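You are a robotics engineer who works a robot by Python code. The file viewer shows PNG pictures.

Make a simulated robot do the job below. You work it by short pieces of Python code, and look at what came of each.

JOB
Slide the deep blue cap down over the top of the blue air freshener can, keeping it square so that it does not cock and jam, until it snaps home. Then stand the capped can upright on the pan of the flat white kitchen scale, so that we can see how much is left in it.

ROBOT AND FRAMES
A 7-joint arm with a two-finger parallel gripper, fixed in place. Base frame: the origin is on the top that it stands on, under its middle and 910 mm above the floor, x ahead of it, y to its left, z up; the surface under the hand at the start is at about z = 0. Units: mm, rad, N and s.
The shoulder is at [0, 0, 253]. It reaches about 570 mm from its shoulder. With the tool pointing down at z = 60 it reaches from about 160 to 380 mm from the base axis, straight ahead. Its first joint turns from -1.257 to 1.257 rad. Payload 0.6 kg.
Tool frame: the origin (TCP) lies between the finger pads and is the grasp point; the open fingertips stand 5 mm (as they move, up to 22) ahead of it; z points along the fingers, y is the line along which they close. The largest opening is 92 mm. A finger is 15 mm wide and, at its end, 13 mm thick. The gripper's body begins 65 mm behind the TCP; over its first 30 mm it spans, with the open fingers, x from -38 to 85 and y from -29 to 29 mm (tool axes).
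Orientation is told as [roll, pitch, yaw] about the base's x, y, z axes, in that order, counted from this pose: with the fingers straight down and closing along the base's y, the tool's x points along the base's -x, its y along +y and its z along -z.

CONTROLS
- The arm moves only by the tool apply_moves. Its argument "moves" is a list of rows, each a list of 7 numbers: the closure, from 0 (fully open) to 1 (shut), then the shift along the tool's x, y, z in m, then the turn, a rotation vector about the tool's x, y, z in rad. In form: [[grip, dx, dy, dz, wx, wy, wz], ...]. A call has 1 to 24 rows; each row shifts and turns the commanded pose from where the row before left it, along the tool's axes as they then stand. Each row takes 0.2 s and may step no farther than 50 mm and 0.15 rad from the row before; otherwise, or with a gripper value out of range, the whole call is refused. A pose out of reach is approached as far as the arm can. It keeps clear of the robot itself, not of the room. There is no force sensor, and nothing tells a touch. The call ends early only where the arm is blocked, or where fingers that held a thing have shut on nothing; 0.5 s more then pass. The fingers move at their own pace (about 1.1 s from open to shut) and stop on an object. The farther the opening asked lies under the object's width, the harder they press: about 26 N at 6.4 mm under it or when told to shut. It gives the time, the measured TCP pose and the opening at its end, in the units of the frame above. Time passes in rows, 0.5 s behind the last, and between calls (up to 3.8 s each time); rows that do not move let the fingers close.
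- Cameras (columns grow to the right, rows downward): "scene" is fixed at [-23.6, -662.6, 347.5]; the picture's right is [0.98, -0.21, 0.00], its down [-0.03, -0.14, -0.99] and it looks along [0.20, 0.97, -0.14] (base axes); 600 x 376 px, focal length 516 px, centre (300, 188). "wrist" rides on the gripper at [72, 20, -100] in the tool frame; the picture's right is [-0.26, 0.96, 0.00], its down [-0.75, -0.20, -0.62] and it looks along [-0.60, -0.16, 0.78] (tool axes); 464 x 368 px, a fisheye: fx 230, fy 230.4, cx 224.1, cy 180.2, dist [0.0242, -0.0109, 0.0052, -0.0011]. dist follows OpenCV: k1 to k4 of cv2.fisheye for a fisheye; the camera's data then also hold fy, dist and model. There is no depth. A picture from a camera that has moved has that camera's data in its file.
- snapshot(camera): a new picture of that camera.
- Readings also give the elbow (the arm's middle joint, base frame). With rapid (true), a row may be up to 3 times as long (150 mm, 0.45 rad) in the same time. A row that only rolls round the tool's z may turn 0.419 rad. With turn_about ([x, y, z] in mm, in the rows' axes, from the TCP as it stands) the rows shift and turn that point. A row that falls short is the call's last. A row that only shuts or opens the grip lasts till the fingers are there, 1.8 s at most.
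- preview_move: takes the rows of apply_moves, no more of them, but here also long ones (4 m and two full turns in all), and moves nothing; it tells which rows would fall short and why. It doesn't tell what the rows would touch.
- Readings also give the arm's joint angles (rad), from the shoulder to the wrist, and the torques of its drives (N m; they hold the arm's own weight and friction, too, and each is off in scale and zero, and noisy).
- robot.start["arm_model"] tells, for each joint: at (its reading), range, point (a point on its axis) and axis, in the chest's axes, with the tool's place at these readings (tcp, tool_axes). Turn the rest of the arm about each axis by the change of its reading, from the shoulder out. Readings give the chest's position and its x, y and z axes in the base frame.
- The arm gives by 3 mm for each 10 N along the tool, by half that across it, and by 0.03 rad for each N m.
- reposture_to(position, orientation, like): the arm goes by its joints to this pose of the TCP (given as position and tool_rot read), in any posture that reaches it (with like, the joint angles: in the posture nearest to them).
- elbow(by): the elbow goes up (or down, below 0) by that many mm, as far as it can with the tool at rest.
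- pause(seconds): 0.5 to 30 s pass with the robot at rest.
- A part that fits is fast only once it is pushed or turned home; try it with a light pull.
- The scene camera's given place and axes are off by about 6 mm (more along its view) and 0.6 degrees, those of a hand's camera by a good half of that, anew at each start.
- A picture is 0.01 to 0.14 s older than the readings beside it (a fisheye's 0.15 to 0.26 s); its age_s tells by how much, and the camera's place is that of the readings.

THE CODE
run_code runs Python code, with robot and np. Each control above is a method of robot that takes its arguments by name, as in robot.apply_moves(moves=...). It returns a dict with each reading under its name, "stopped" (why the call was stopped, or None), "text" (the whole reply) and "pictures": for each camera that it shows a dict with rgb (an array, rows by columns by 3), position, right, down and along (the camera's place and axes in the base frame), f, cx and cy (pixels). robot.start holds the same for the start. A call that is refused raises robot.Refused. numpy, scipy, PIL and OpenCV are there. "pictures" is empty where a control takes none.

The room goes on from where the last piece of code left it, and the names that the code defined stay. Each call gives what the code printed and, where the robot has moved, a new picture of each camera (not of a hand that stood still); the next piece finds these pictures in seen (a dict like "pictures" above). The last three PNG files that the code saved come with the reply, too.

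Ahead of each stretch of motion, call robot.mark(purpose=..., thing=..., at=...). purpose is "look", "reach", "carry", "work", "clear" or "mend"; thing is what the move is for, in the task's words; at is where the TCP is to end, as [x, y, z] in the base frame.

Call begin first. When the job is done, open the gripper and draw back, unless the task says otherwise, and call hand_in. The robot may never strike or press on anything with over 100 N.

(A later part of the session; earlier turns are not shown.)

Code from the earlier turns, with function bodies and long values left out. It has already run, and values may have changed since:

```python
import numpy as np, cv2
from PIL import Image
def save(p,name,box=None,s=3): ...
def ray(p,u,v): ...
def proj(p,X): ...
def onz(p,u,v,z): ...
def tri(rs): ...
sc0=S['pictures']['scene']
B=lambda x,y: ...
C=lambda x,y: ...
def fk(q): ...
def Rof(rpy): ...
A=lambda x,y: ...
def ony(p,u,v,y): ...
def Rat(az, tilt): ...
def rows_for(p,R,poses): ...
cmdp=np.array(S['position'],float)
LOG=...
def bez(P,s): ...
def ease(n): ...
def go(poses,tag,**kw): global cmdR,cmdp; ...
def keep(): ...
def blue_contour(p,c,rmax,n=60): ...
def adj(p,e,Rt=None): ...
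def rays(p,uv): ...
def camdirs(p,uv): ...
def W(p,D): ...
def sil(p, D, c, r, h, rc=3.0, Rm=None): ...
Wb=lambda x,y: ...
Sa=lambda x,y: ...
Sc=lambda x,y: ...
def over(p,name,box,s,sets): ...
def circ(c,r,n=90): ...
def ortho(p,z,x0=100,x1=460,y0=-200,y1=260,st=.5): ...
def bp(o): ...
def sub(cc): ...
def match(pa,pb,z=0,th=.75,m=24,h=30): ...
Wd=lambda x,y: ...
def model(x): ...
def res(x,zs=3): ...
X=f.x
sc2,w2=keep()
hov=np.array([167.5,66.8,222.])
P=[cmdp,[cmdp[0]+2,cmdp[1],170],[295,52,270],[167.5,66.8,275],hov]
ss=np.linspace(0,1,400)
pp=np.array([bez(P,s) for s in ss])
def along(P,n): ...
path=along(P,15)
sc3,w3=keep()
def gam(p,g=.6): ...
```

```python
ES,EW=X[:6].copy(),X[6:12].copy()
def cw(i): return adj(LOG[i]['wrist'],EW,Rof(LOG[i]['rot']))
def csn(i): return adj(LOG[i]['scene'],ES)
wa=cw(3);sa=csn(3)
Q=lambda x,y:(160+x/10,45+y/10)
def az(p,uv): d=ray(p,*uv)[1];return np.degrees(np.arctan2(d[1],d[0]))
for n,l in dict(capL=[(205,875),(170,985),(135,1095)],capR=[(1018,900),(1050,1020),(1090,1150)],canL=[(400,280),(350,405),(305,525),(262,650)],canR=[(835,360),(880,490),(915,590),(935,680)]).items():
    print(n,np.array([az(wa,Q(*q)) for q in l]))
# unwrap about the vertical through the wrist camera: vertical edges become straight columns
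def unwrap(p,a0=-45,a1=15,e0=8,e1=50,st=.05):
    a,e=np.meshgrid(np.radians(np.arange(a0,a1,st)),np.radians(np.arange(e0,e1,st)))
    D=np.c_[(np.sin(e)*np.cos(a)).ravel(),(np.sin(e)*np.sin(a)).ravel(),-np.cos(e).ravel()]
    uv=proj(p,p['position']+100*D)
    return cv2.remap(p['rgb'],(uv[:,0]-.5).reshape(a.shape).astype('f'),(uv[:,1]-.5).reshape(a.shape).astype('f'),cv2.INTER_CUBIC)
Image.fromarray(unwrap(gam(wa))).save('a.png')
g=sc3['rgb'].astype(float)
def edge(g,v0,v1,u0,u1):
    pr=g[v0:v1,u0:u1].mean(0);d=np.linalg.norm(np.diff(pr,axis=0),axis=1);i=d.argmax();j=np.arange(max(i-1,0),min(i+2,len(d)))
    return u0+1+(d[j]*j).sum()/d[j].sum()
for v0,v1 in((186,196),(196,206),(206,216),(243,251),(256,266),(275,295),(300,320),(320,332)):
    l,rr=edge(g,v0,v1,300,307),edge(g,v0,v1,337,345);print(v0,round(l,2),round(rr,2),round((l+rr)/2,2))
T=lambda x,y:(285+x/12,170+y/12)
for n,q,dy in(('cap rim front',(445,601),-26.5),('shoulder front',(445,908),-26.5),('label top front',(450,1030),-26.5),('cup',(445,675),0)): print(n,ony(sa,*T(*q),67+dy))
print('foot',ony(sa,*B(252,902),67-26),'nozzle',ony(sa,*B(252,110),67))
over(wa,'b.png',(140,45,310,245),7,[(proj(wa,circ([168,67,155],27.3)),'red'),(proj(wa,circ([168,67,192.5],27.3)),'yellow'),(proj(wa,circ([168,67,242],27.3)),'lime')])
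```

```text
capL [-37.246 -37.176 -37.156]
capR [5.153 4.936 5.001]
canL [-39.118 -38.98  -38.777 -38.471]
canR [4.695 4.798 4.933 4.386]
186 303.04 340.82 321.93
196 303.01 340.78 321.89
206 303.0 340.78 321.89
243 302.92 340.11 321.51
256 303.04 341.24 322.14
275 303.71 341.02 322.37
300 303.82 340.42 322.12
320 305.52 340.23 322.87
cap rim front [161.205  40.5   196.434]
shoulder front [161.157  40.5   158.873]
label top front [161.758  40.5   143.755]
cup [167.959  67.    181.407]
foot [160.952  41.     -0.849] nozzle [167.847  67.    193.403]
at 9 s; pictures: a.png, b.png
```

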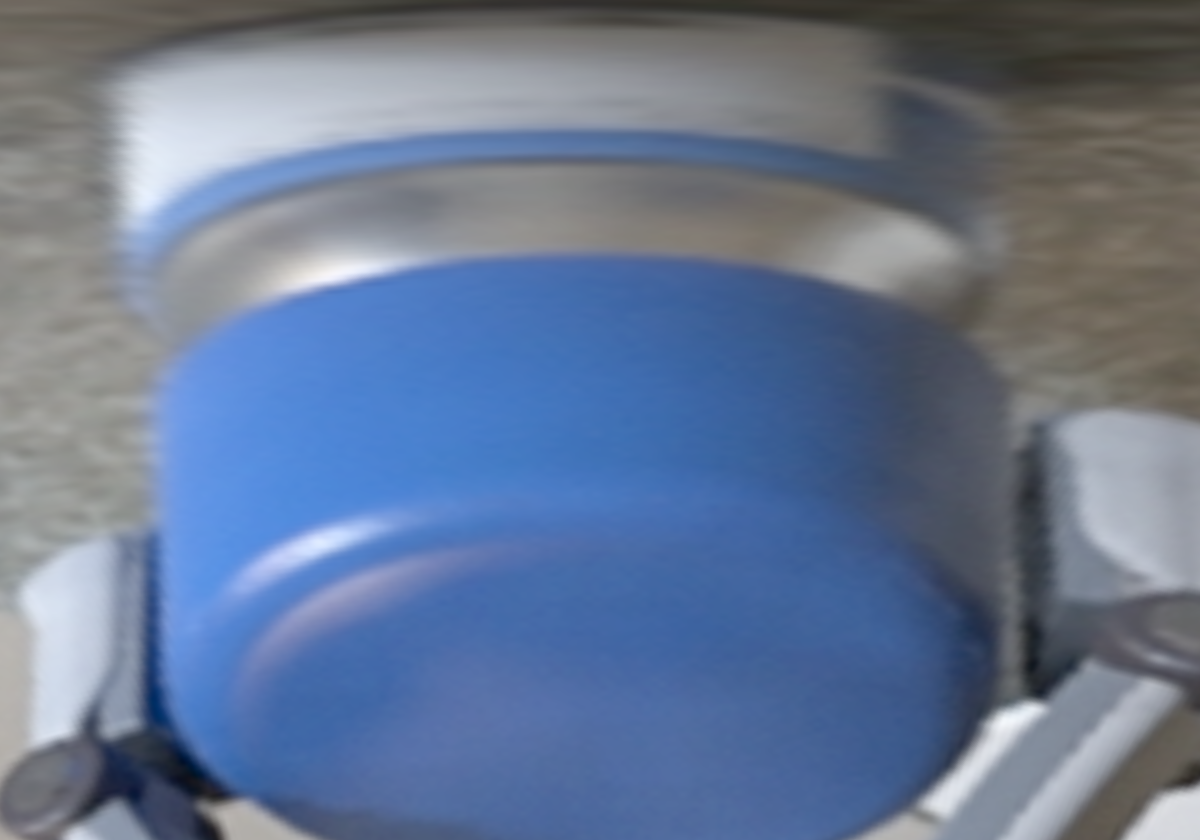

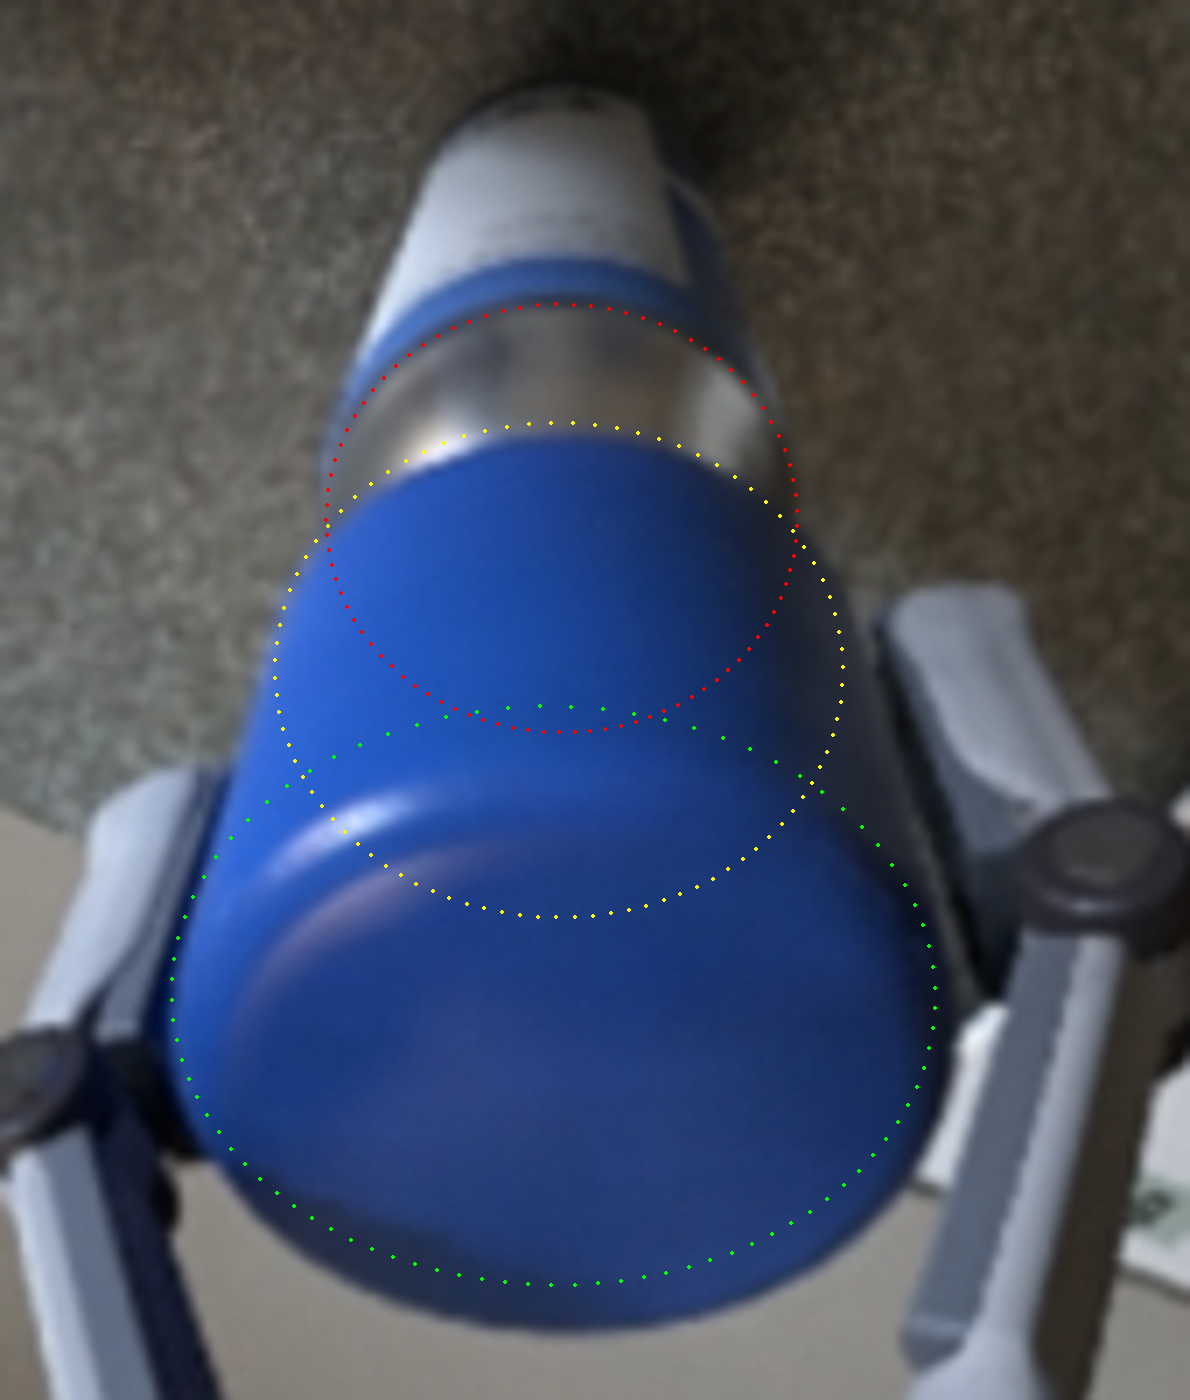

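```python
t1=np.array([167.25,65.5,187.])
robot.mark(purpose='work',thing='deep blue cap onto the air freshener can',at=[167.3,65.5,184.])
P=[cmdp,[t1[0],t1[1],216],[t1[0],t1[1],203],[t1[0],t1[1],193],t1]
r=go([(1,bez(P,s),Rat(0,0)) for s in ease(9)],'slide')
```

```text
time_s: 11.4
position: [166.3, 65.6, 189.5]
tool_rot: [-0.002, -0.002, 0.001]
opening: 57.2
joint angles: [-0.169, -0.117, 0.188, 2.183, -0.04, 1.072, 0.393]
joint torques: [0.35, 0.14, -0.23, -0.29, -0.08, 0.21, -0.04]
elbow: [-1.3, 3.6, 444.2]
joints allow a turn about the tool's z of: [2.618, -3.316]
chest position: [-1.5, 1.2, 253.8]
chest axes: [[1.0, 0.0, 0.0], [0.0, 1.0, 0.0], [0.0, 0.0, 1.0]]
stopped None cmd [167.25  65.5  187.  ]
at 11 s; pictures: scene, wrist
```

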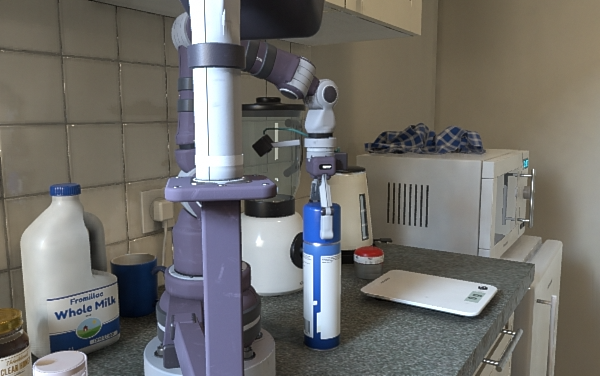

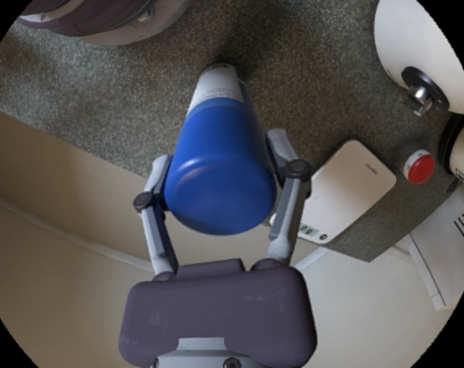

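```python
sc4,w4=keep();print(w4['position'])
def pair(ps,name,box,s):
    ims=[np.array(Image.fromarray(p['rgb']).crop(box).resize(((box[2]-box[0])*s,(box[3]-box[1])*s),Image.BICUBIC)) for p in ps]
    Image.fromarray(np.hstack(ims)).save(name)
pair([sc3,sc4],'a.png',(292,190,352,270),12)
Image.fromarray(unwrap(gam(cw(4)))).save('b.png')
g=sc4['rgb'].astype(float)
for v0,v1 in((209,219),(219,229),(229,238),(243,251),(256,266),(275,295),(300,320),(320,332)):
    l,rr=edge(g,v0,v1,300,307),edge(g,v0,v1,337,345);print(v0,round(l,2),round(rr,2),round((l+rr)/2,2))
```

```text
[ 93.2  85.2 289.2]
209 303.09 340.78 321.94
219 303.18 340.78 321.98
229 303.05 340.78 321.91
243 302.85 340.11 321.48
256 303.03 341.23 322.13
275 303.67 340.95 322.31
300 303.8 340.38 322.09
320 305.55 340.24 322.9
at 11 s; pictures: a.png, b.png
```

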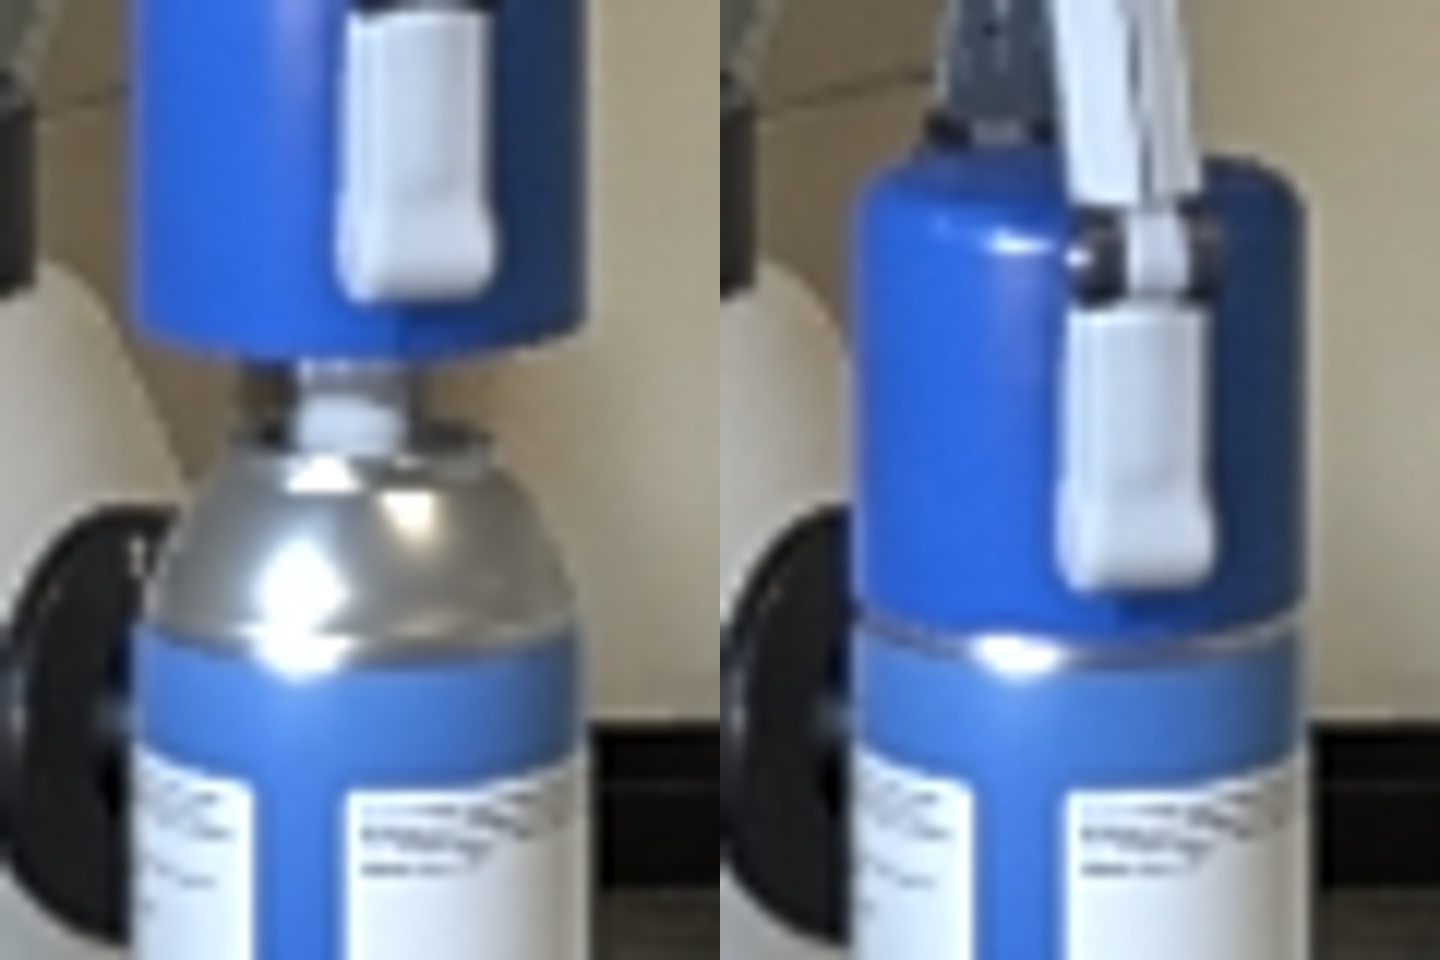

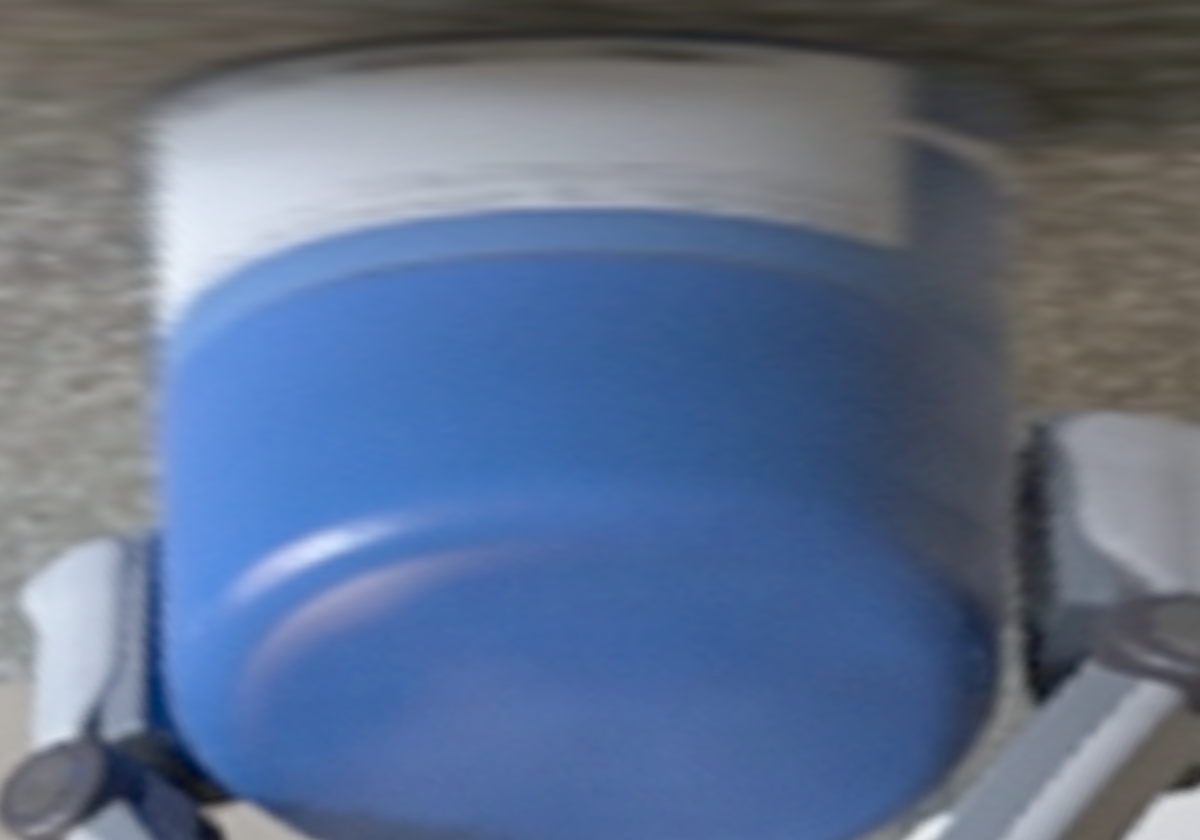

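```python
t2=np.array([167.25,65.5,175.])
robot.mark(purpose='work',thing='press the deep blue cap home',at=[167.3,65.5,185.])
P=[cmdp,t2]
r=go([(1,bez(P,s),Rat(0,0)) for s in ease(7)],'press')
```

```text
time_s: 13.1
position: [166.9, 66.1, 179.8]
tool_rot: [-0.001, -0.002, 0.001]
opening: 57.2
joint angles: [-0.169, -0.091, 0.192, 2.215, -0.031, 1.012, 0.387]
joint torques: [0.14, 0.5, 0.1, 1.01, 0.07, 0.07, 0.01]
elbow: [3.6, 5.2, 443.7]
joints allow a turn about the tool's z of: [2.618, -3.316]
chest position: [-1.5, 1.2, 253.8]
chest axes: [[1.0, 0.0, 0.0001], [0.0, 1.0, 0.0], [-0.0001, 0.0, 1.0]]
stopped None cmd [167.25  65.5  175.  ]
at 13 s; pictures: scene, wrist
```

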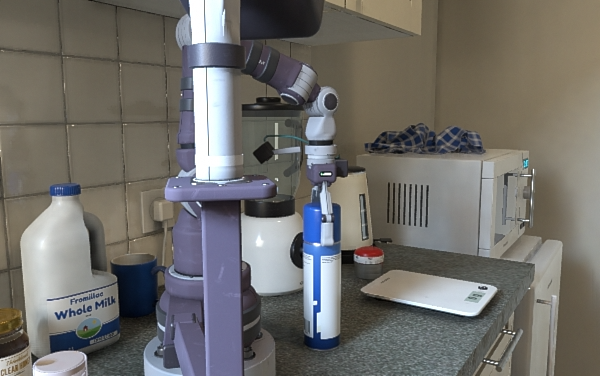

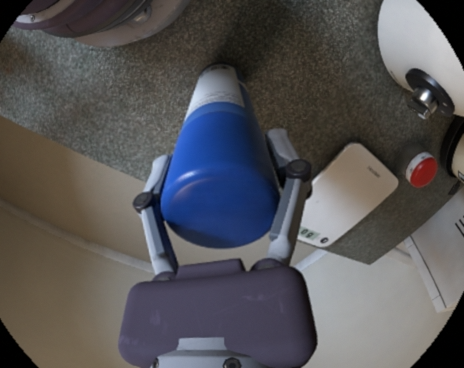

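```python
sc5,w5=keep();print(w5['position'])
pair([sc4,sc5],'a.png',(292,190,352,270),12)
Image.fromarray(unwrap(gam(cw(5)))).save('b.png')
def prof(p,u0,u1,v0,v1): return p['rgb'][v0:v1,u0:u1].astype(float).mean(1)
for p in(sc3,sc4,sc5): print(prof(p,314,319,238,250)[:,0].round(), prof(p,332,337,238,250)[:,0].round(),prof(p,333,337,200,210)[:,0].round())
pair([w4,w5],'c.png',(120,60,330,290),4)
```

```text
[ 92.   86.1 279.7]
[252. 253. 252. 248. 244. 253. 250. 232. 167. 118. 104.  98.] [110. 109. 107. 110. 126. 108.  81.  75.  67.  64.  63.  62.] [34. 35. 34. 35. 34. 33. 33. 35. 40. 44.]
[ 45.  45.  46.  47.  86. 225. 249. 232. 159. 112. 100.  93.] [38. 33. 33. 36. 66. 99. 77. 70. 63. 60. 60. 60.] [148. 151. 149.  80.  49.  48.  37.  36.  43.  50.]
[ 46.  46.  46.  47.  86. 226. 250. 227. 157. 111.  99.  93.] [ 64.  73.  82.  91. 111. 114.  85.  63.  52.  51.  51.  50.] [148. 150. 150.  80.  50.  47.  35.  29.  30.  35.]
at 13 s; pictures: a.png, b.png, c.png
```

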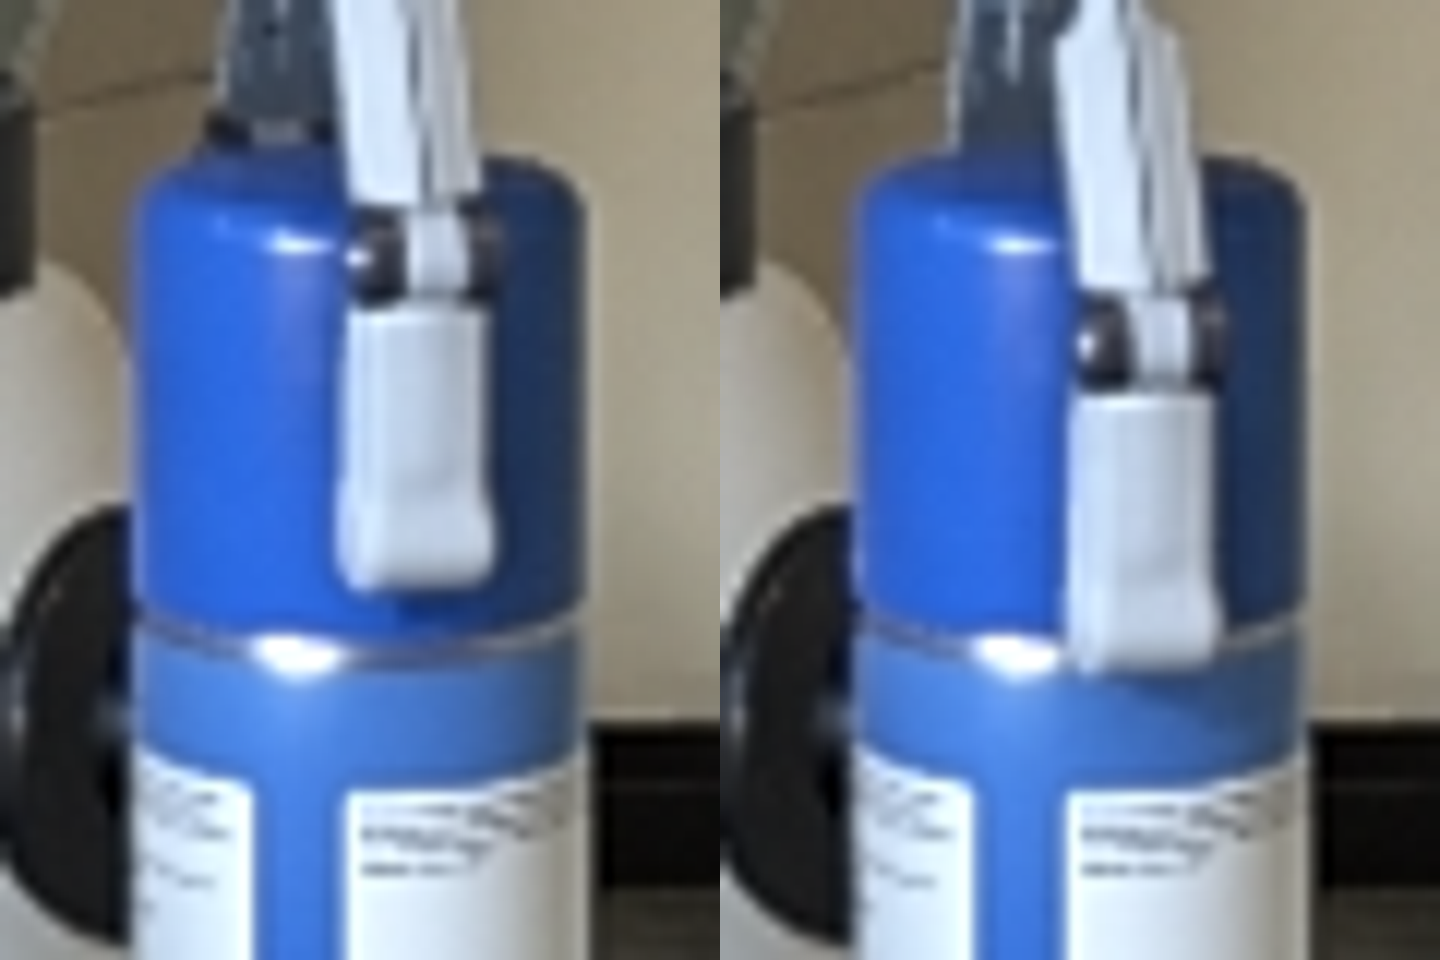

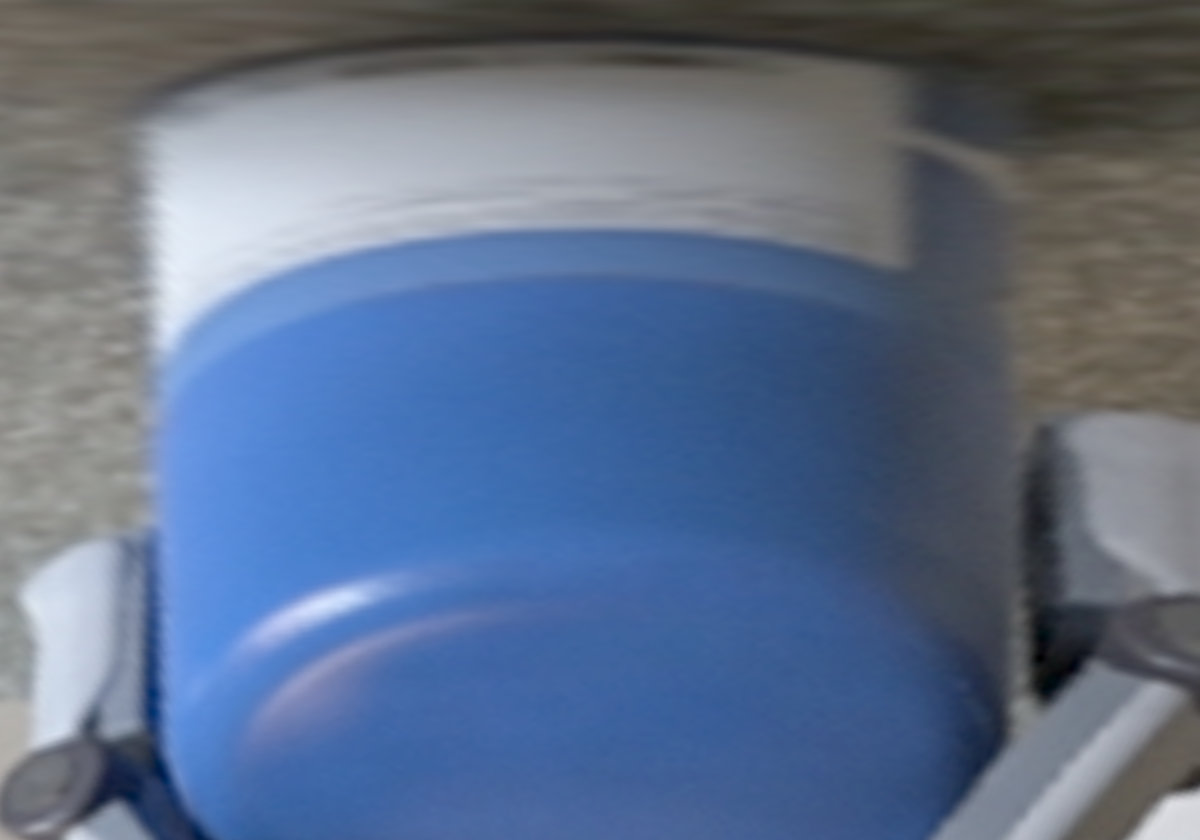

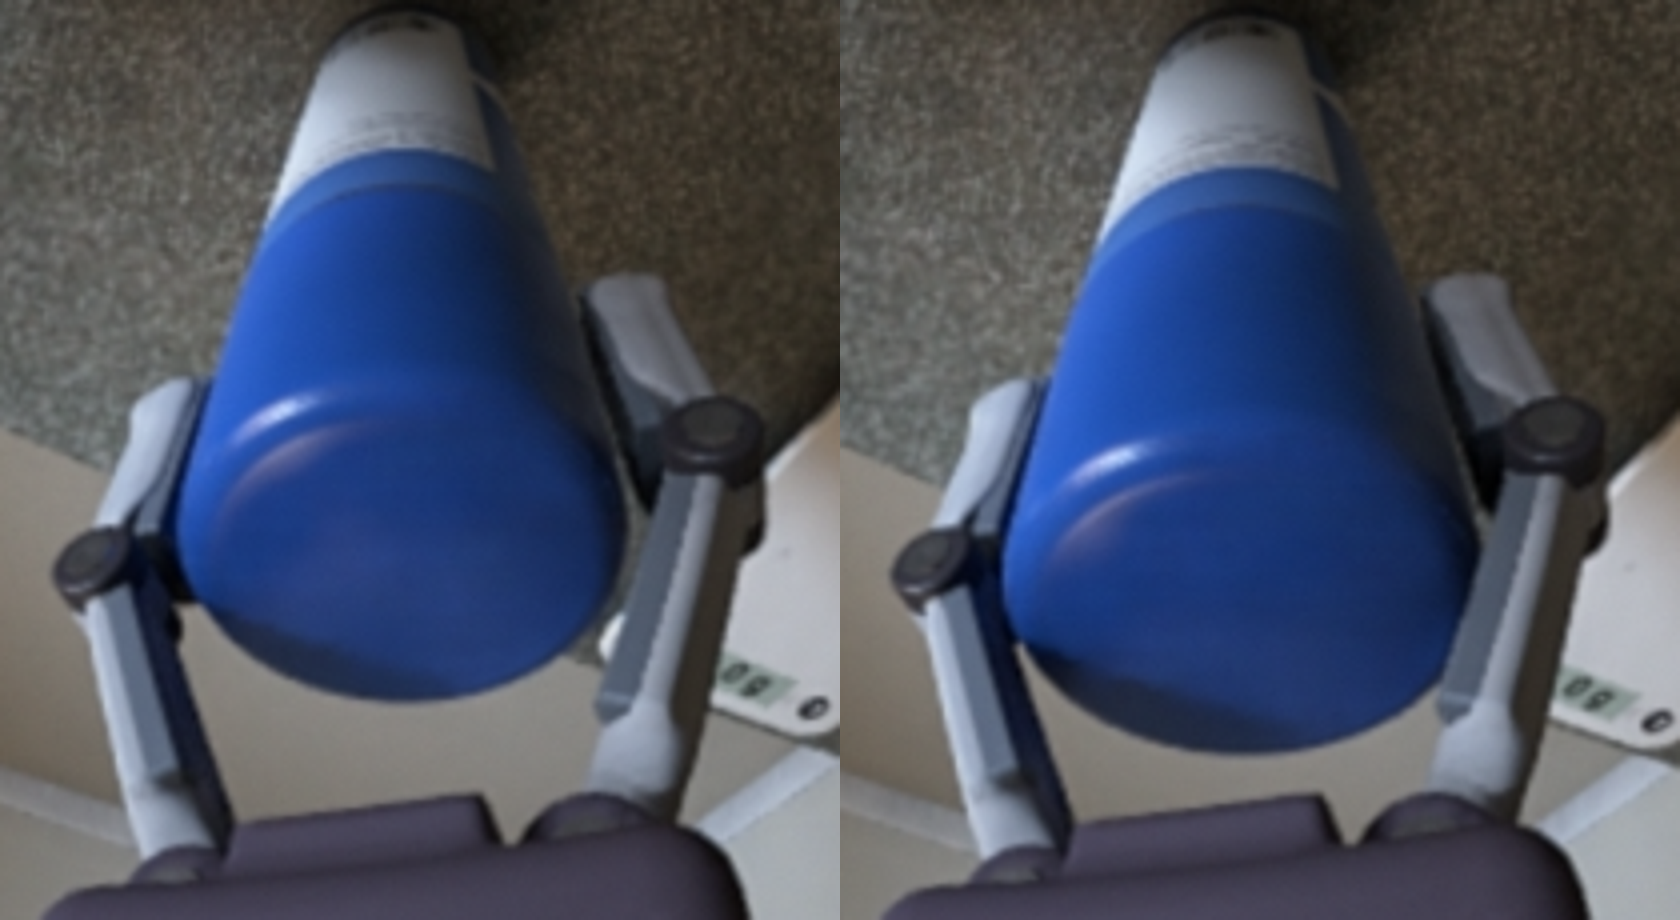

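```python
robot.mark(purpose='reach',thing='top of the deep blue cap',at=[167.8,65.5,238.])
up=np.array([167.8,65.5,245.])
P=[cmdp,up]
poses=[(0.22,cmdp,Rat(0,0))]+[(0.22,bez(P,s),Rat(0,0)) for s in ease(5)]+[(0.22,up,Rat(0,0)),(0.8,up,Rat(0,0))]
r=go(poses,'above')
```

```text
time_s: 16.3
position: [166.5, 64.6, 244.2]
tool_rot: [-0.001, -0.002, 0.001]
opening: 18.3
joint angles: [-0.176, -0.187, 0.14, 1.953, -0.126, 1.368, 0.438]
joint torques: [0.05, -1.75, 0.02, -1.92, -0.02, 0.03, 0.0]
elbow: [-13.8, 2.0, 444.8]
joints allow a turn about the tool's z of: [2.793, -3.665]
chest position: [-1.5, 1.2, 253.8]
chest axes: [[1.0, 0.0, 0.0], [0.0, 1.0, 0.0], [0.0, 0.0, 1.0]]
stopped None cmd [167.8  65.5 245. ]
at 16 s; pictures: scene, wrist
```

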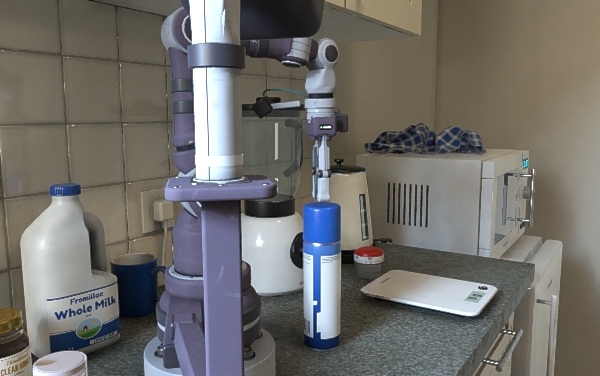

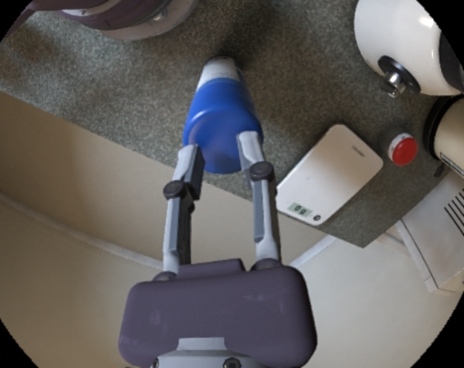

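```python
sc6,w6=keep();print(w6['position'])
pair([sc5,sc6],'a.png',(292,175,352,265),12)
for p in(sc5,sc6): print(prof(p,314,319,238,250)[:,0].round(),prof(p,333,337,200,210)[:,0].round())
sa=csn(6)
over(sc6,'b.png',(292,175,352,265),12,[(proj(sa,circ([168.3,66,215],23)),'red'),(proj(sa,circ([168.3,66,163],27.5)),'yellow'),(proj(sa,[[167.3+a,65.3+b,222.5] for a in(-7.5,7.5) for b in(-18,-9,9,18)]),'lime')])
```

```text
[ 92.2  84.8 344.6]
[ 46.  46.  46.  47.  86. 226. 250. 227. 157. 111.  99.  93.] [148. 150. 150.  80.  50.  47.  35.  29.  30.  35.]
[ 47.  47.  48.  48.  87. 226. 249. 227. 158. 112. 100.  95.] [146. 148. 145.  80.  57.  53.  44.  44.  43.  42.]
at 16 s; pictures: a.png, b.png
```

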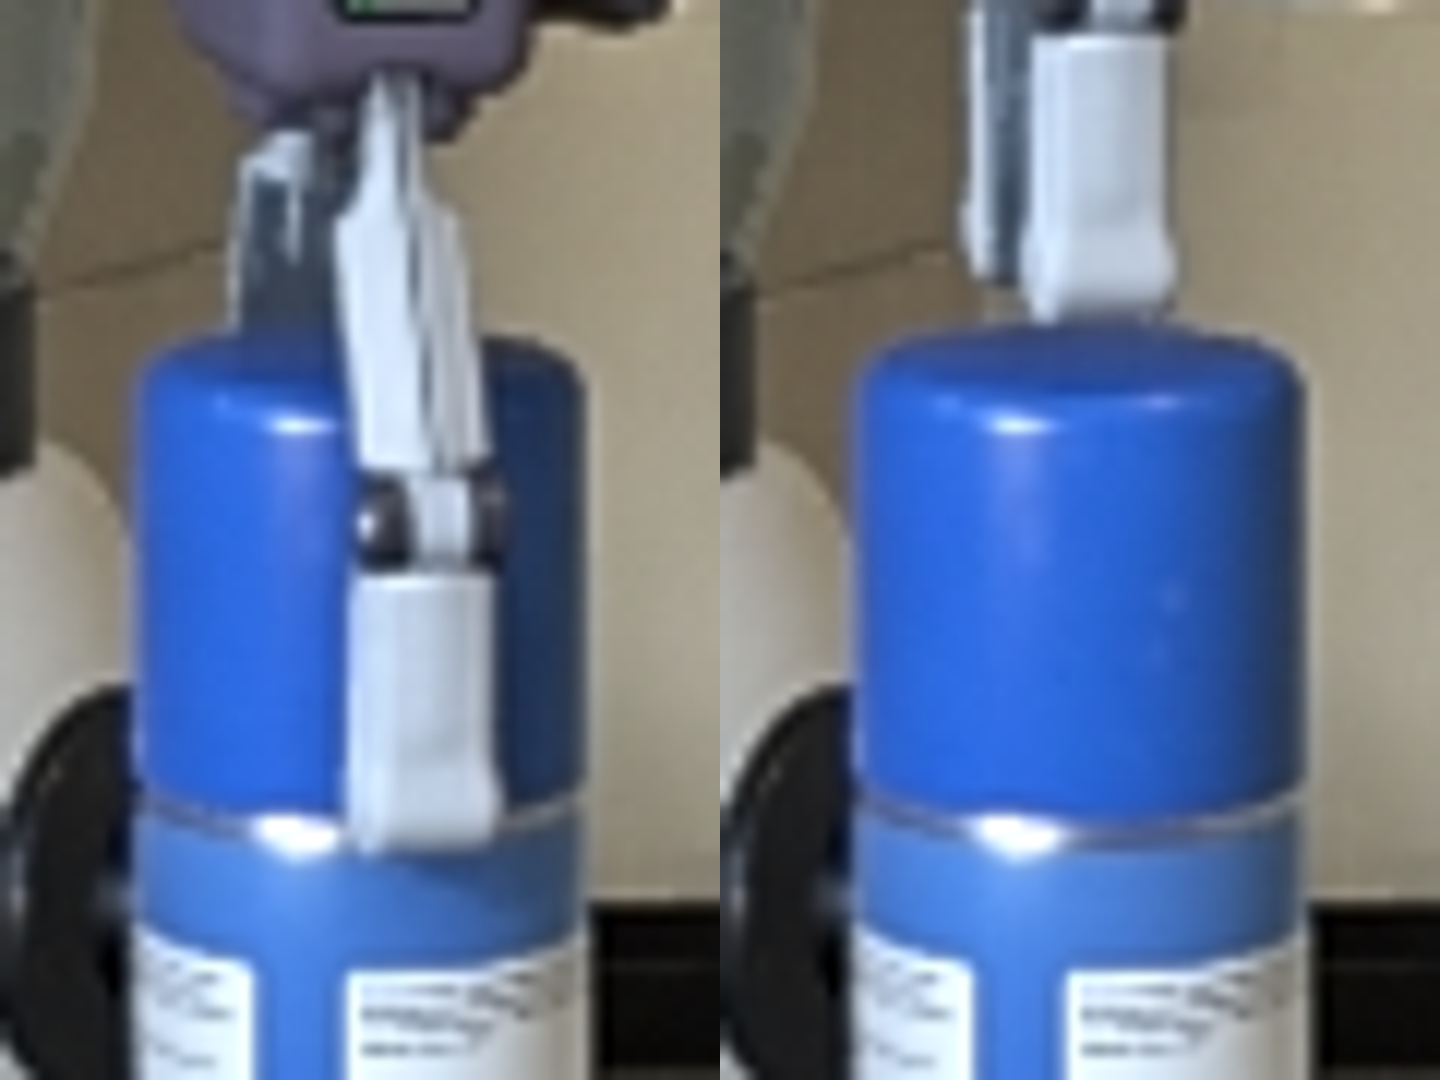

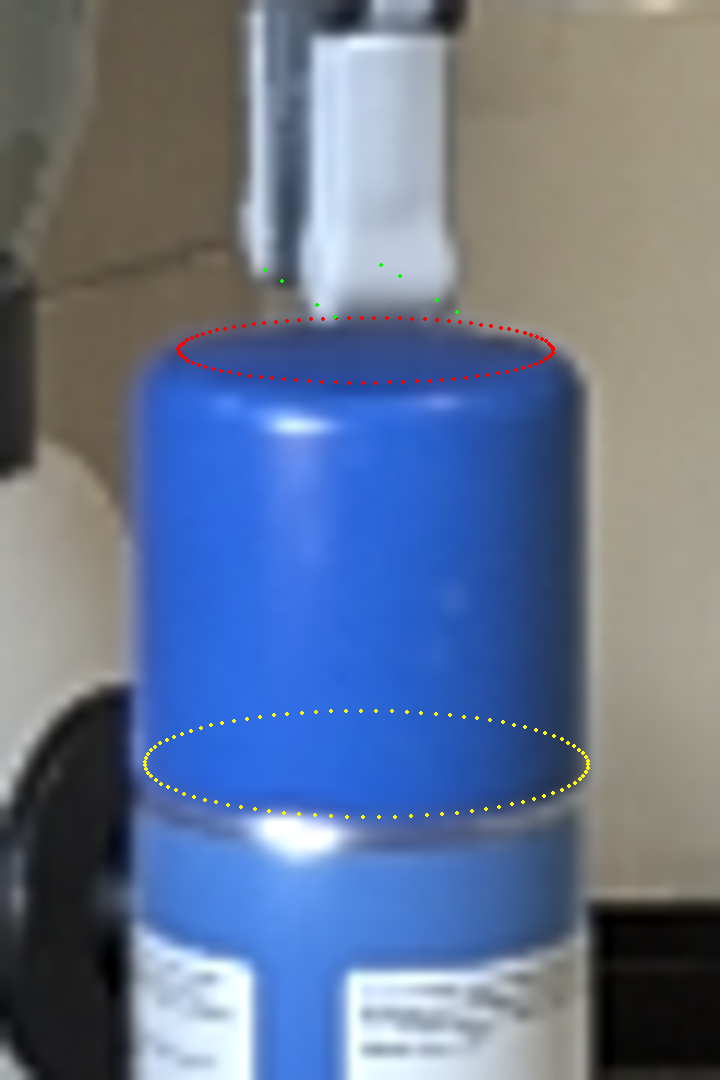

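```python
robot.mark(purpose='work',thing='press the deep blue cap home',at=[167.8,65.5,233.])
P=[cmdp,np.array([167.8,65.5,224.])]
r=go([(0.8,bez(P,s),Rat(0,0)) for s in ease(8)],'press2')
```

```text
time_s: 18.6
position: [167.1, 64.9, 237.0]
tool_rot: [0.004, 0.0, 0.001]
opening: 7.4
joint angles: [-0.171, -0.182, 0.14, 1.983, -0.127, 1.332, 0.433]
joint torques: [0.01, -0.91, 0.47, -1.44, -0.03, -0.07, -0.01]
elbow: [-12.3, 3.0, 444.6]
joints allow a turn about the tool's z of: [2.618, -3.665]
chest position: [-1.5, 1.2, 253.8]
chest axes: [[1.0, 0.0, 0.0], [0.0, 1.0, 0.0], [0.0, 0.0, 1.0]]
stopped in row 8: the arm was blocked; the commanded pose is now the measured one
stopped stopped in row 8: the arm was blocked; the commanded pose is now the measured one cmd [167.8  65.5 224. ]
at 19 s; pictures: scene, wrist
```

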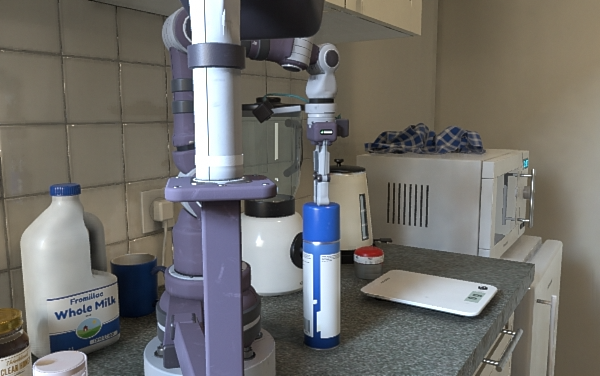

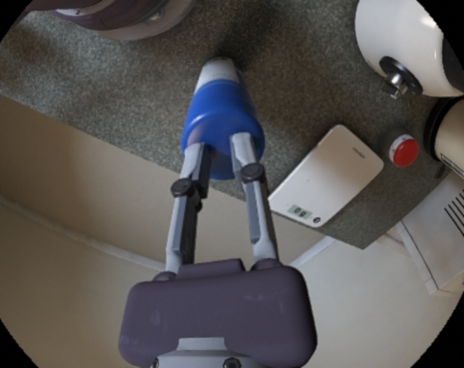

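```python
sc7,w7=keep();print(w7['position'])
pair([sc6,sc7],'a.png',(292,175,352,265),12)
for p in(sc6,sc7): print(prof(p,314,319,238,250)[:,0].round(),prof(p,333,337,200,210)[:,0].round(),prof(p,322,328,251,259)[:,0].round())
```

```text
[ 93.6  83.6 338.7]
[ 47.  47.  48.  48.  87. 226. 249. 227. 158. 112. 100.  95.] [146. 148. 145.  80.  57.  53.  44.  44.  43.  42.] [ 73.  72.  72.  69. 100. 230. 200. 223.]
[ 49.  51.  50.  97. 251. 248. 227. 163. 117. 106.  98.  93.] [145. 146. 116.  68.  54.  42.  47.  43.  42.  38.] [ 71.  70.  69. 110. 238. 170. 225. 197.]
at 19 s; pictures: a.png
```

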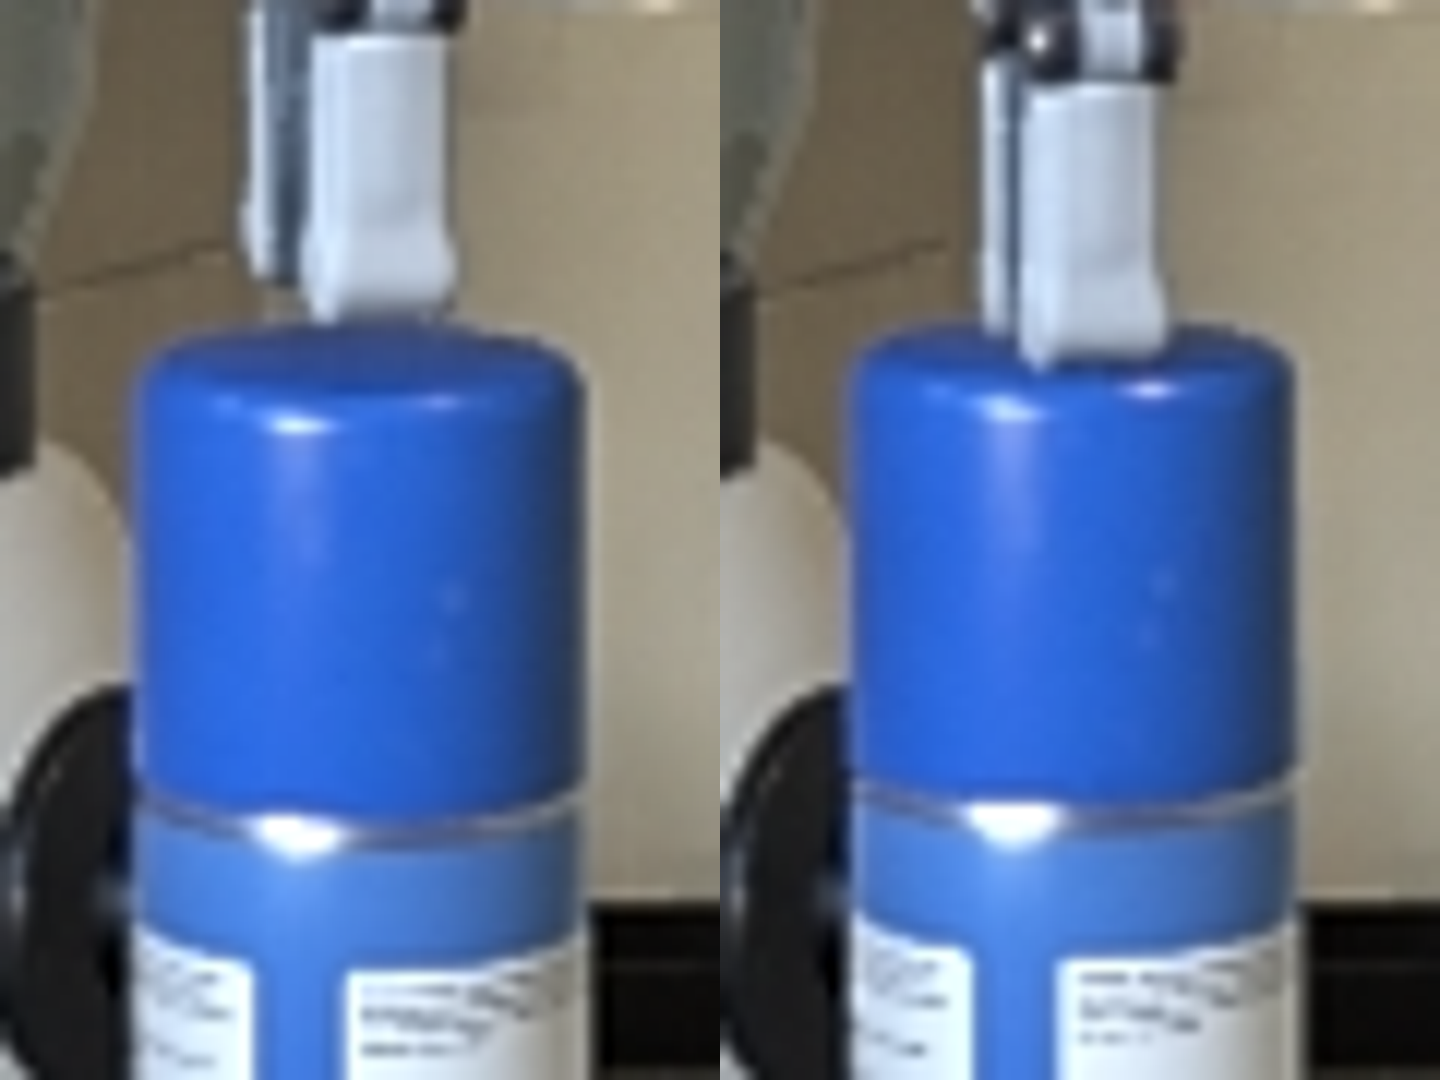

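```python
cmdp=np.array(LOG[-1]['pos'],float);cmdR=Rof(LOG[-1]['rot'])
pair([gam(w6),gam(w7)],'a.png',(150,45,295,290),5)
pair([sc6,sc7],'b.png',(292,290,352,360),12)
def shift(a,b,box,m=3):
    ga=cv2.resize(a['rgb'].astype('f').mean(2),None,fx=4,fy=4,interpolation=cv2.INTER_CUBIC);gb=cv2.resize(b['rgb'].astype('f').mean(2),None,fx=4,fy=4,interpolation=cv2.INTER_CUBIC)
    x0,y0,x1,y1=[4*v for v in box];k=4*m
    mx,l=sub(cv2.matchTemplate(gb[y0-k:y1+k,x0-k:x1+k],ga[y0:y1,x0:x1],cv2.TM_CCOEFF_NORMED));return round(mx,2),(l-k)/4
for box in((307,250,336,260),(308,296,325,318),(308,328,336,342)): print(box,shift(sc6,sc7,box),shift(sc0,sc6,box))
Image.fromarray(np.vstack([unwrap(gam(cw(6)),e1=40),unwrap(gam(cw(7)),e1=40)])).save('c.png')
```

```text
(307, 250, 336, 260) (0.96, array([-0.368, -1.03 ], dtype=float32)) (1.0, array([ 0.011, -0.002], dtype=float32))
(308, 296, 325, 318) (0.99, array([-0.105, -1.046], dtype=float32)) (1.0, array([0.01 , 0.002], dtype=float32))
(308, 328, 336, 342) (1.0, array([-0.019, -0.864], dtype=float32)) (1.0, array([0.005, 0.004], dtype=float32))
at 19 s; pictures: a.png, b.png, c.png
```

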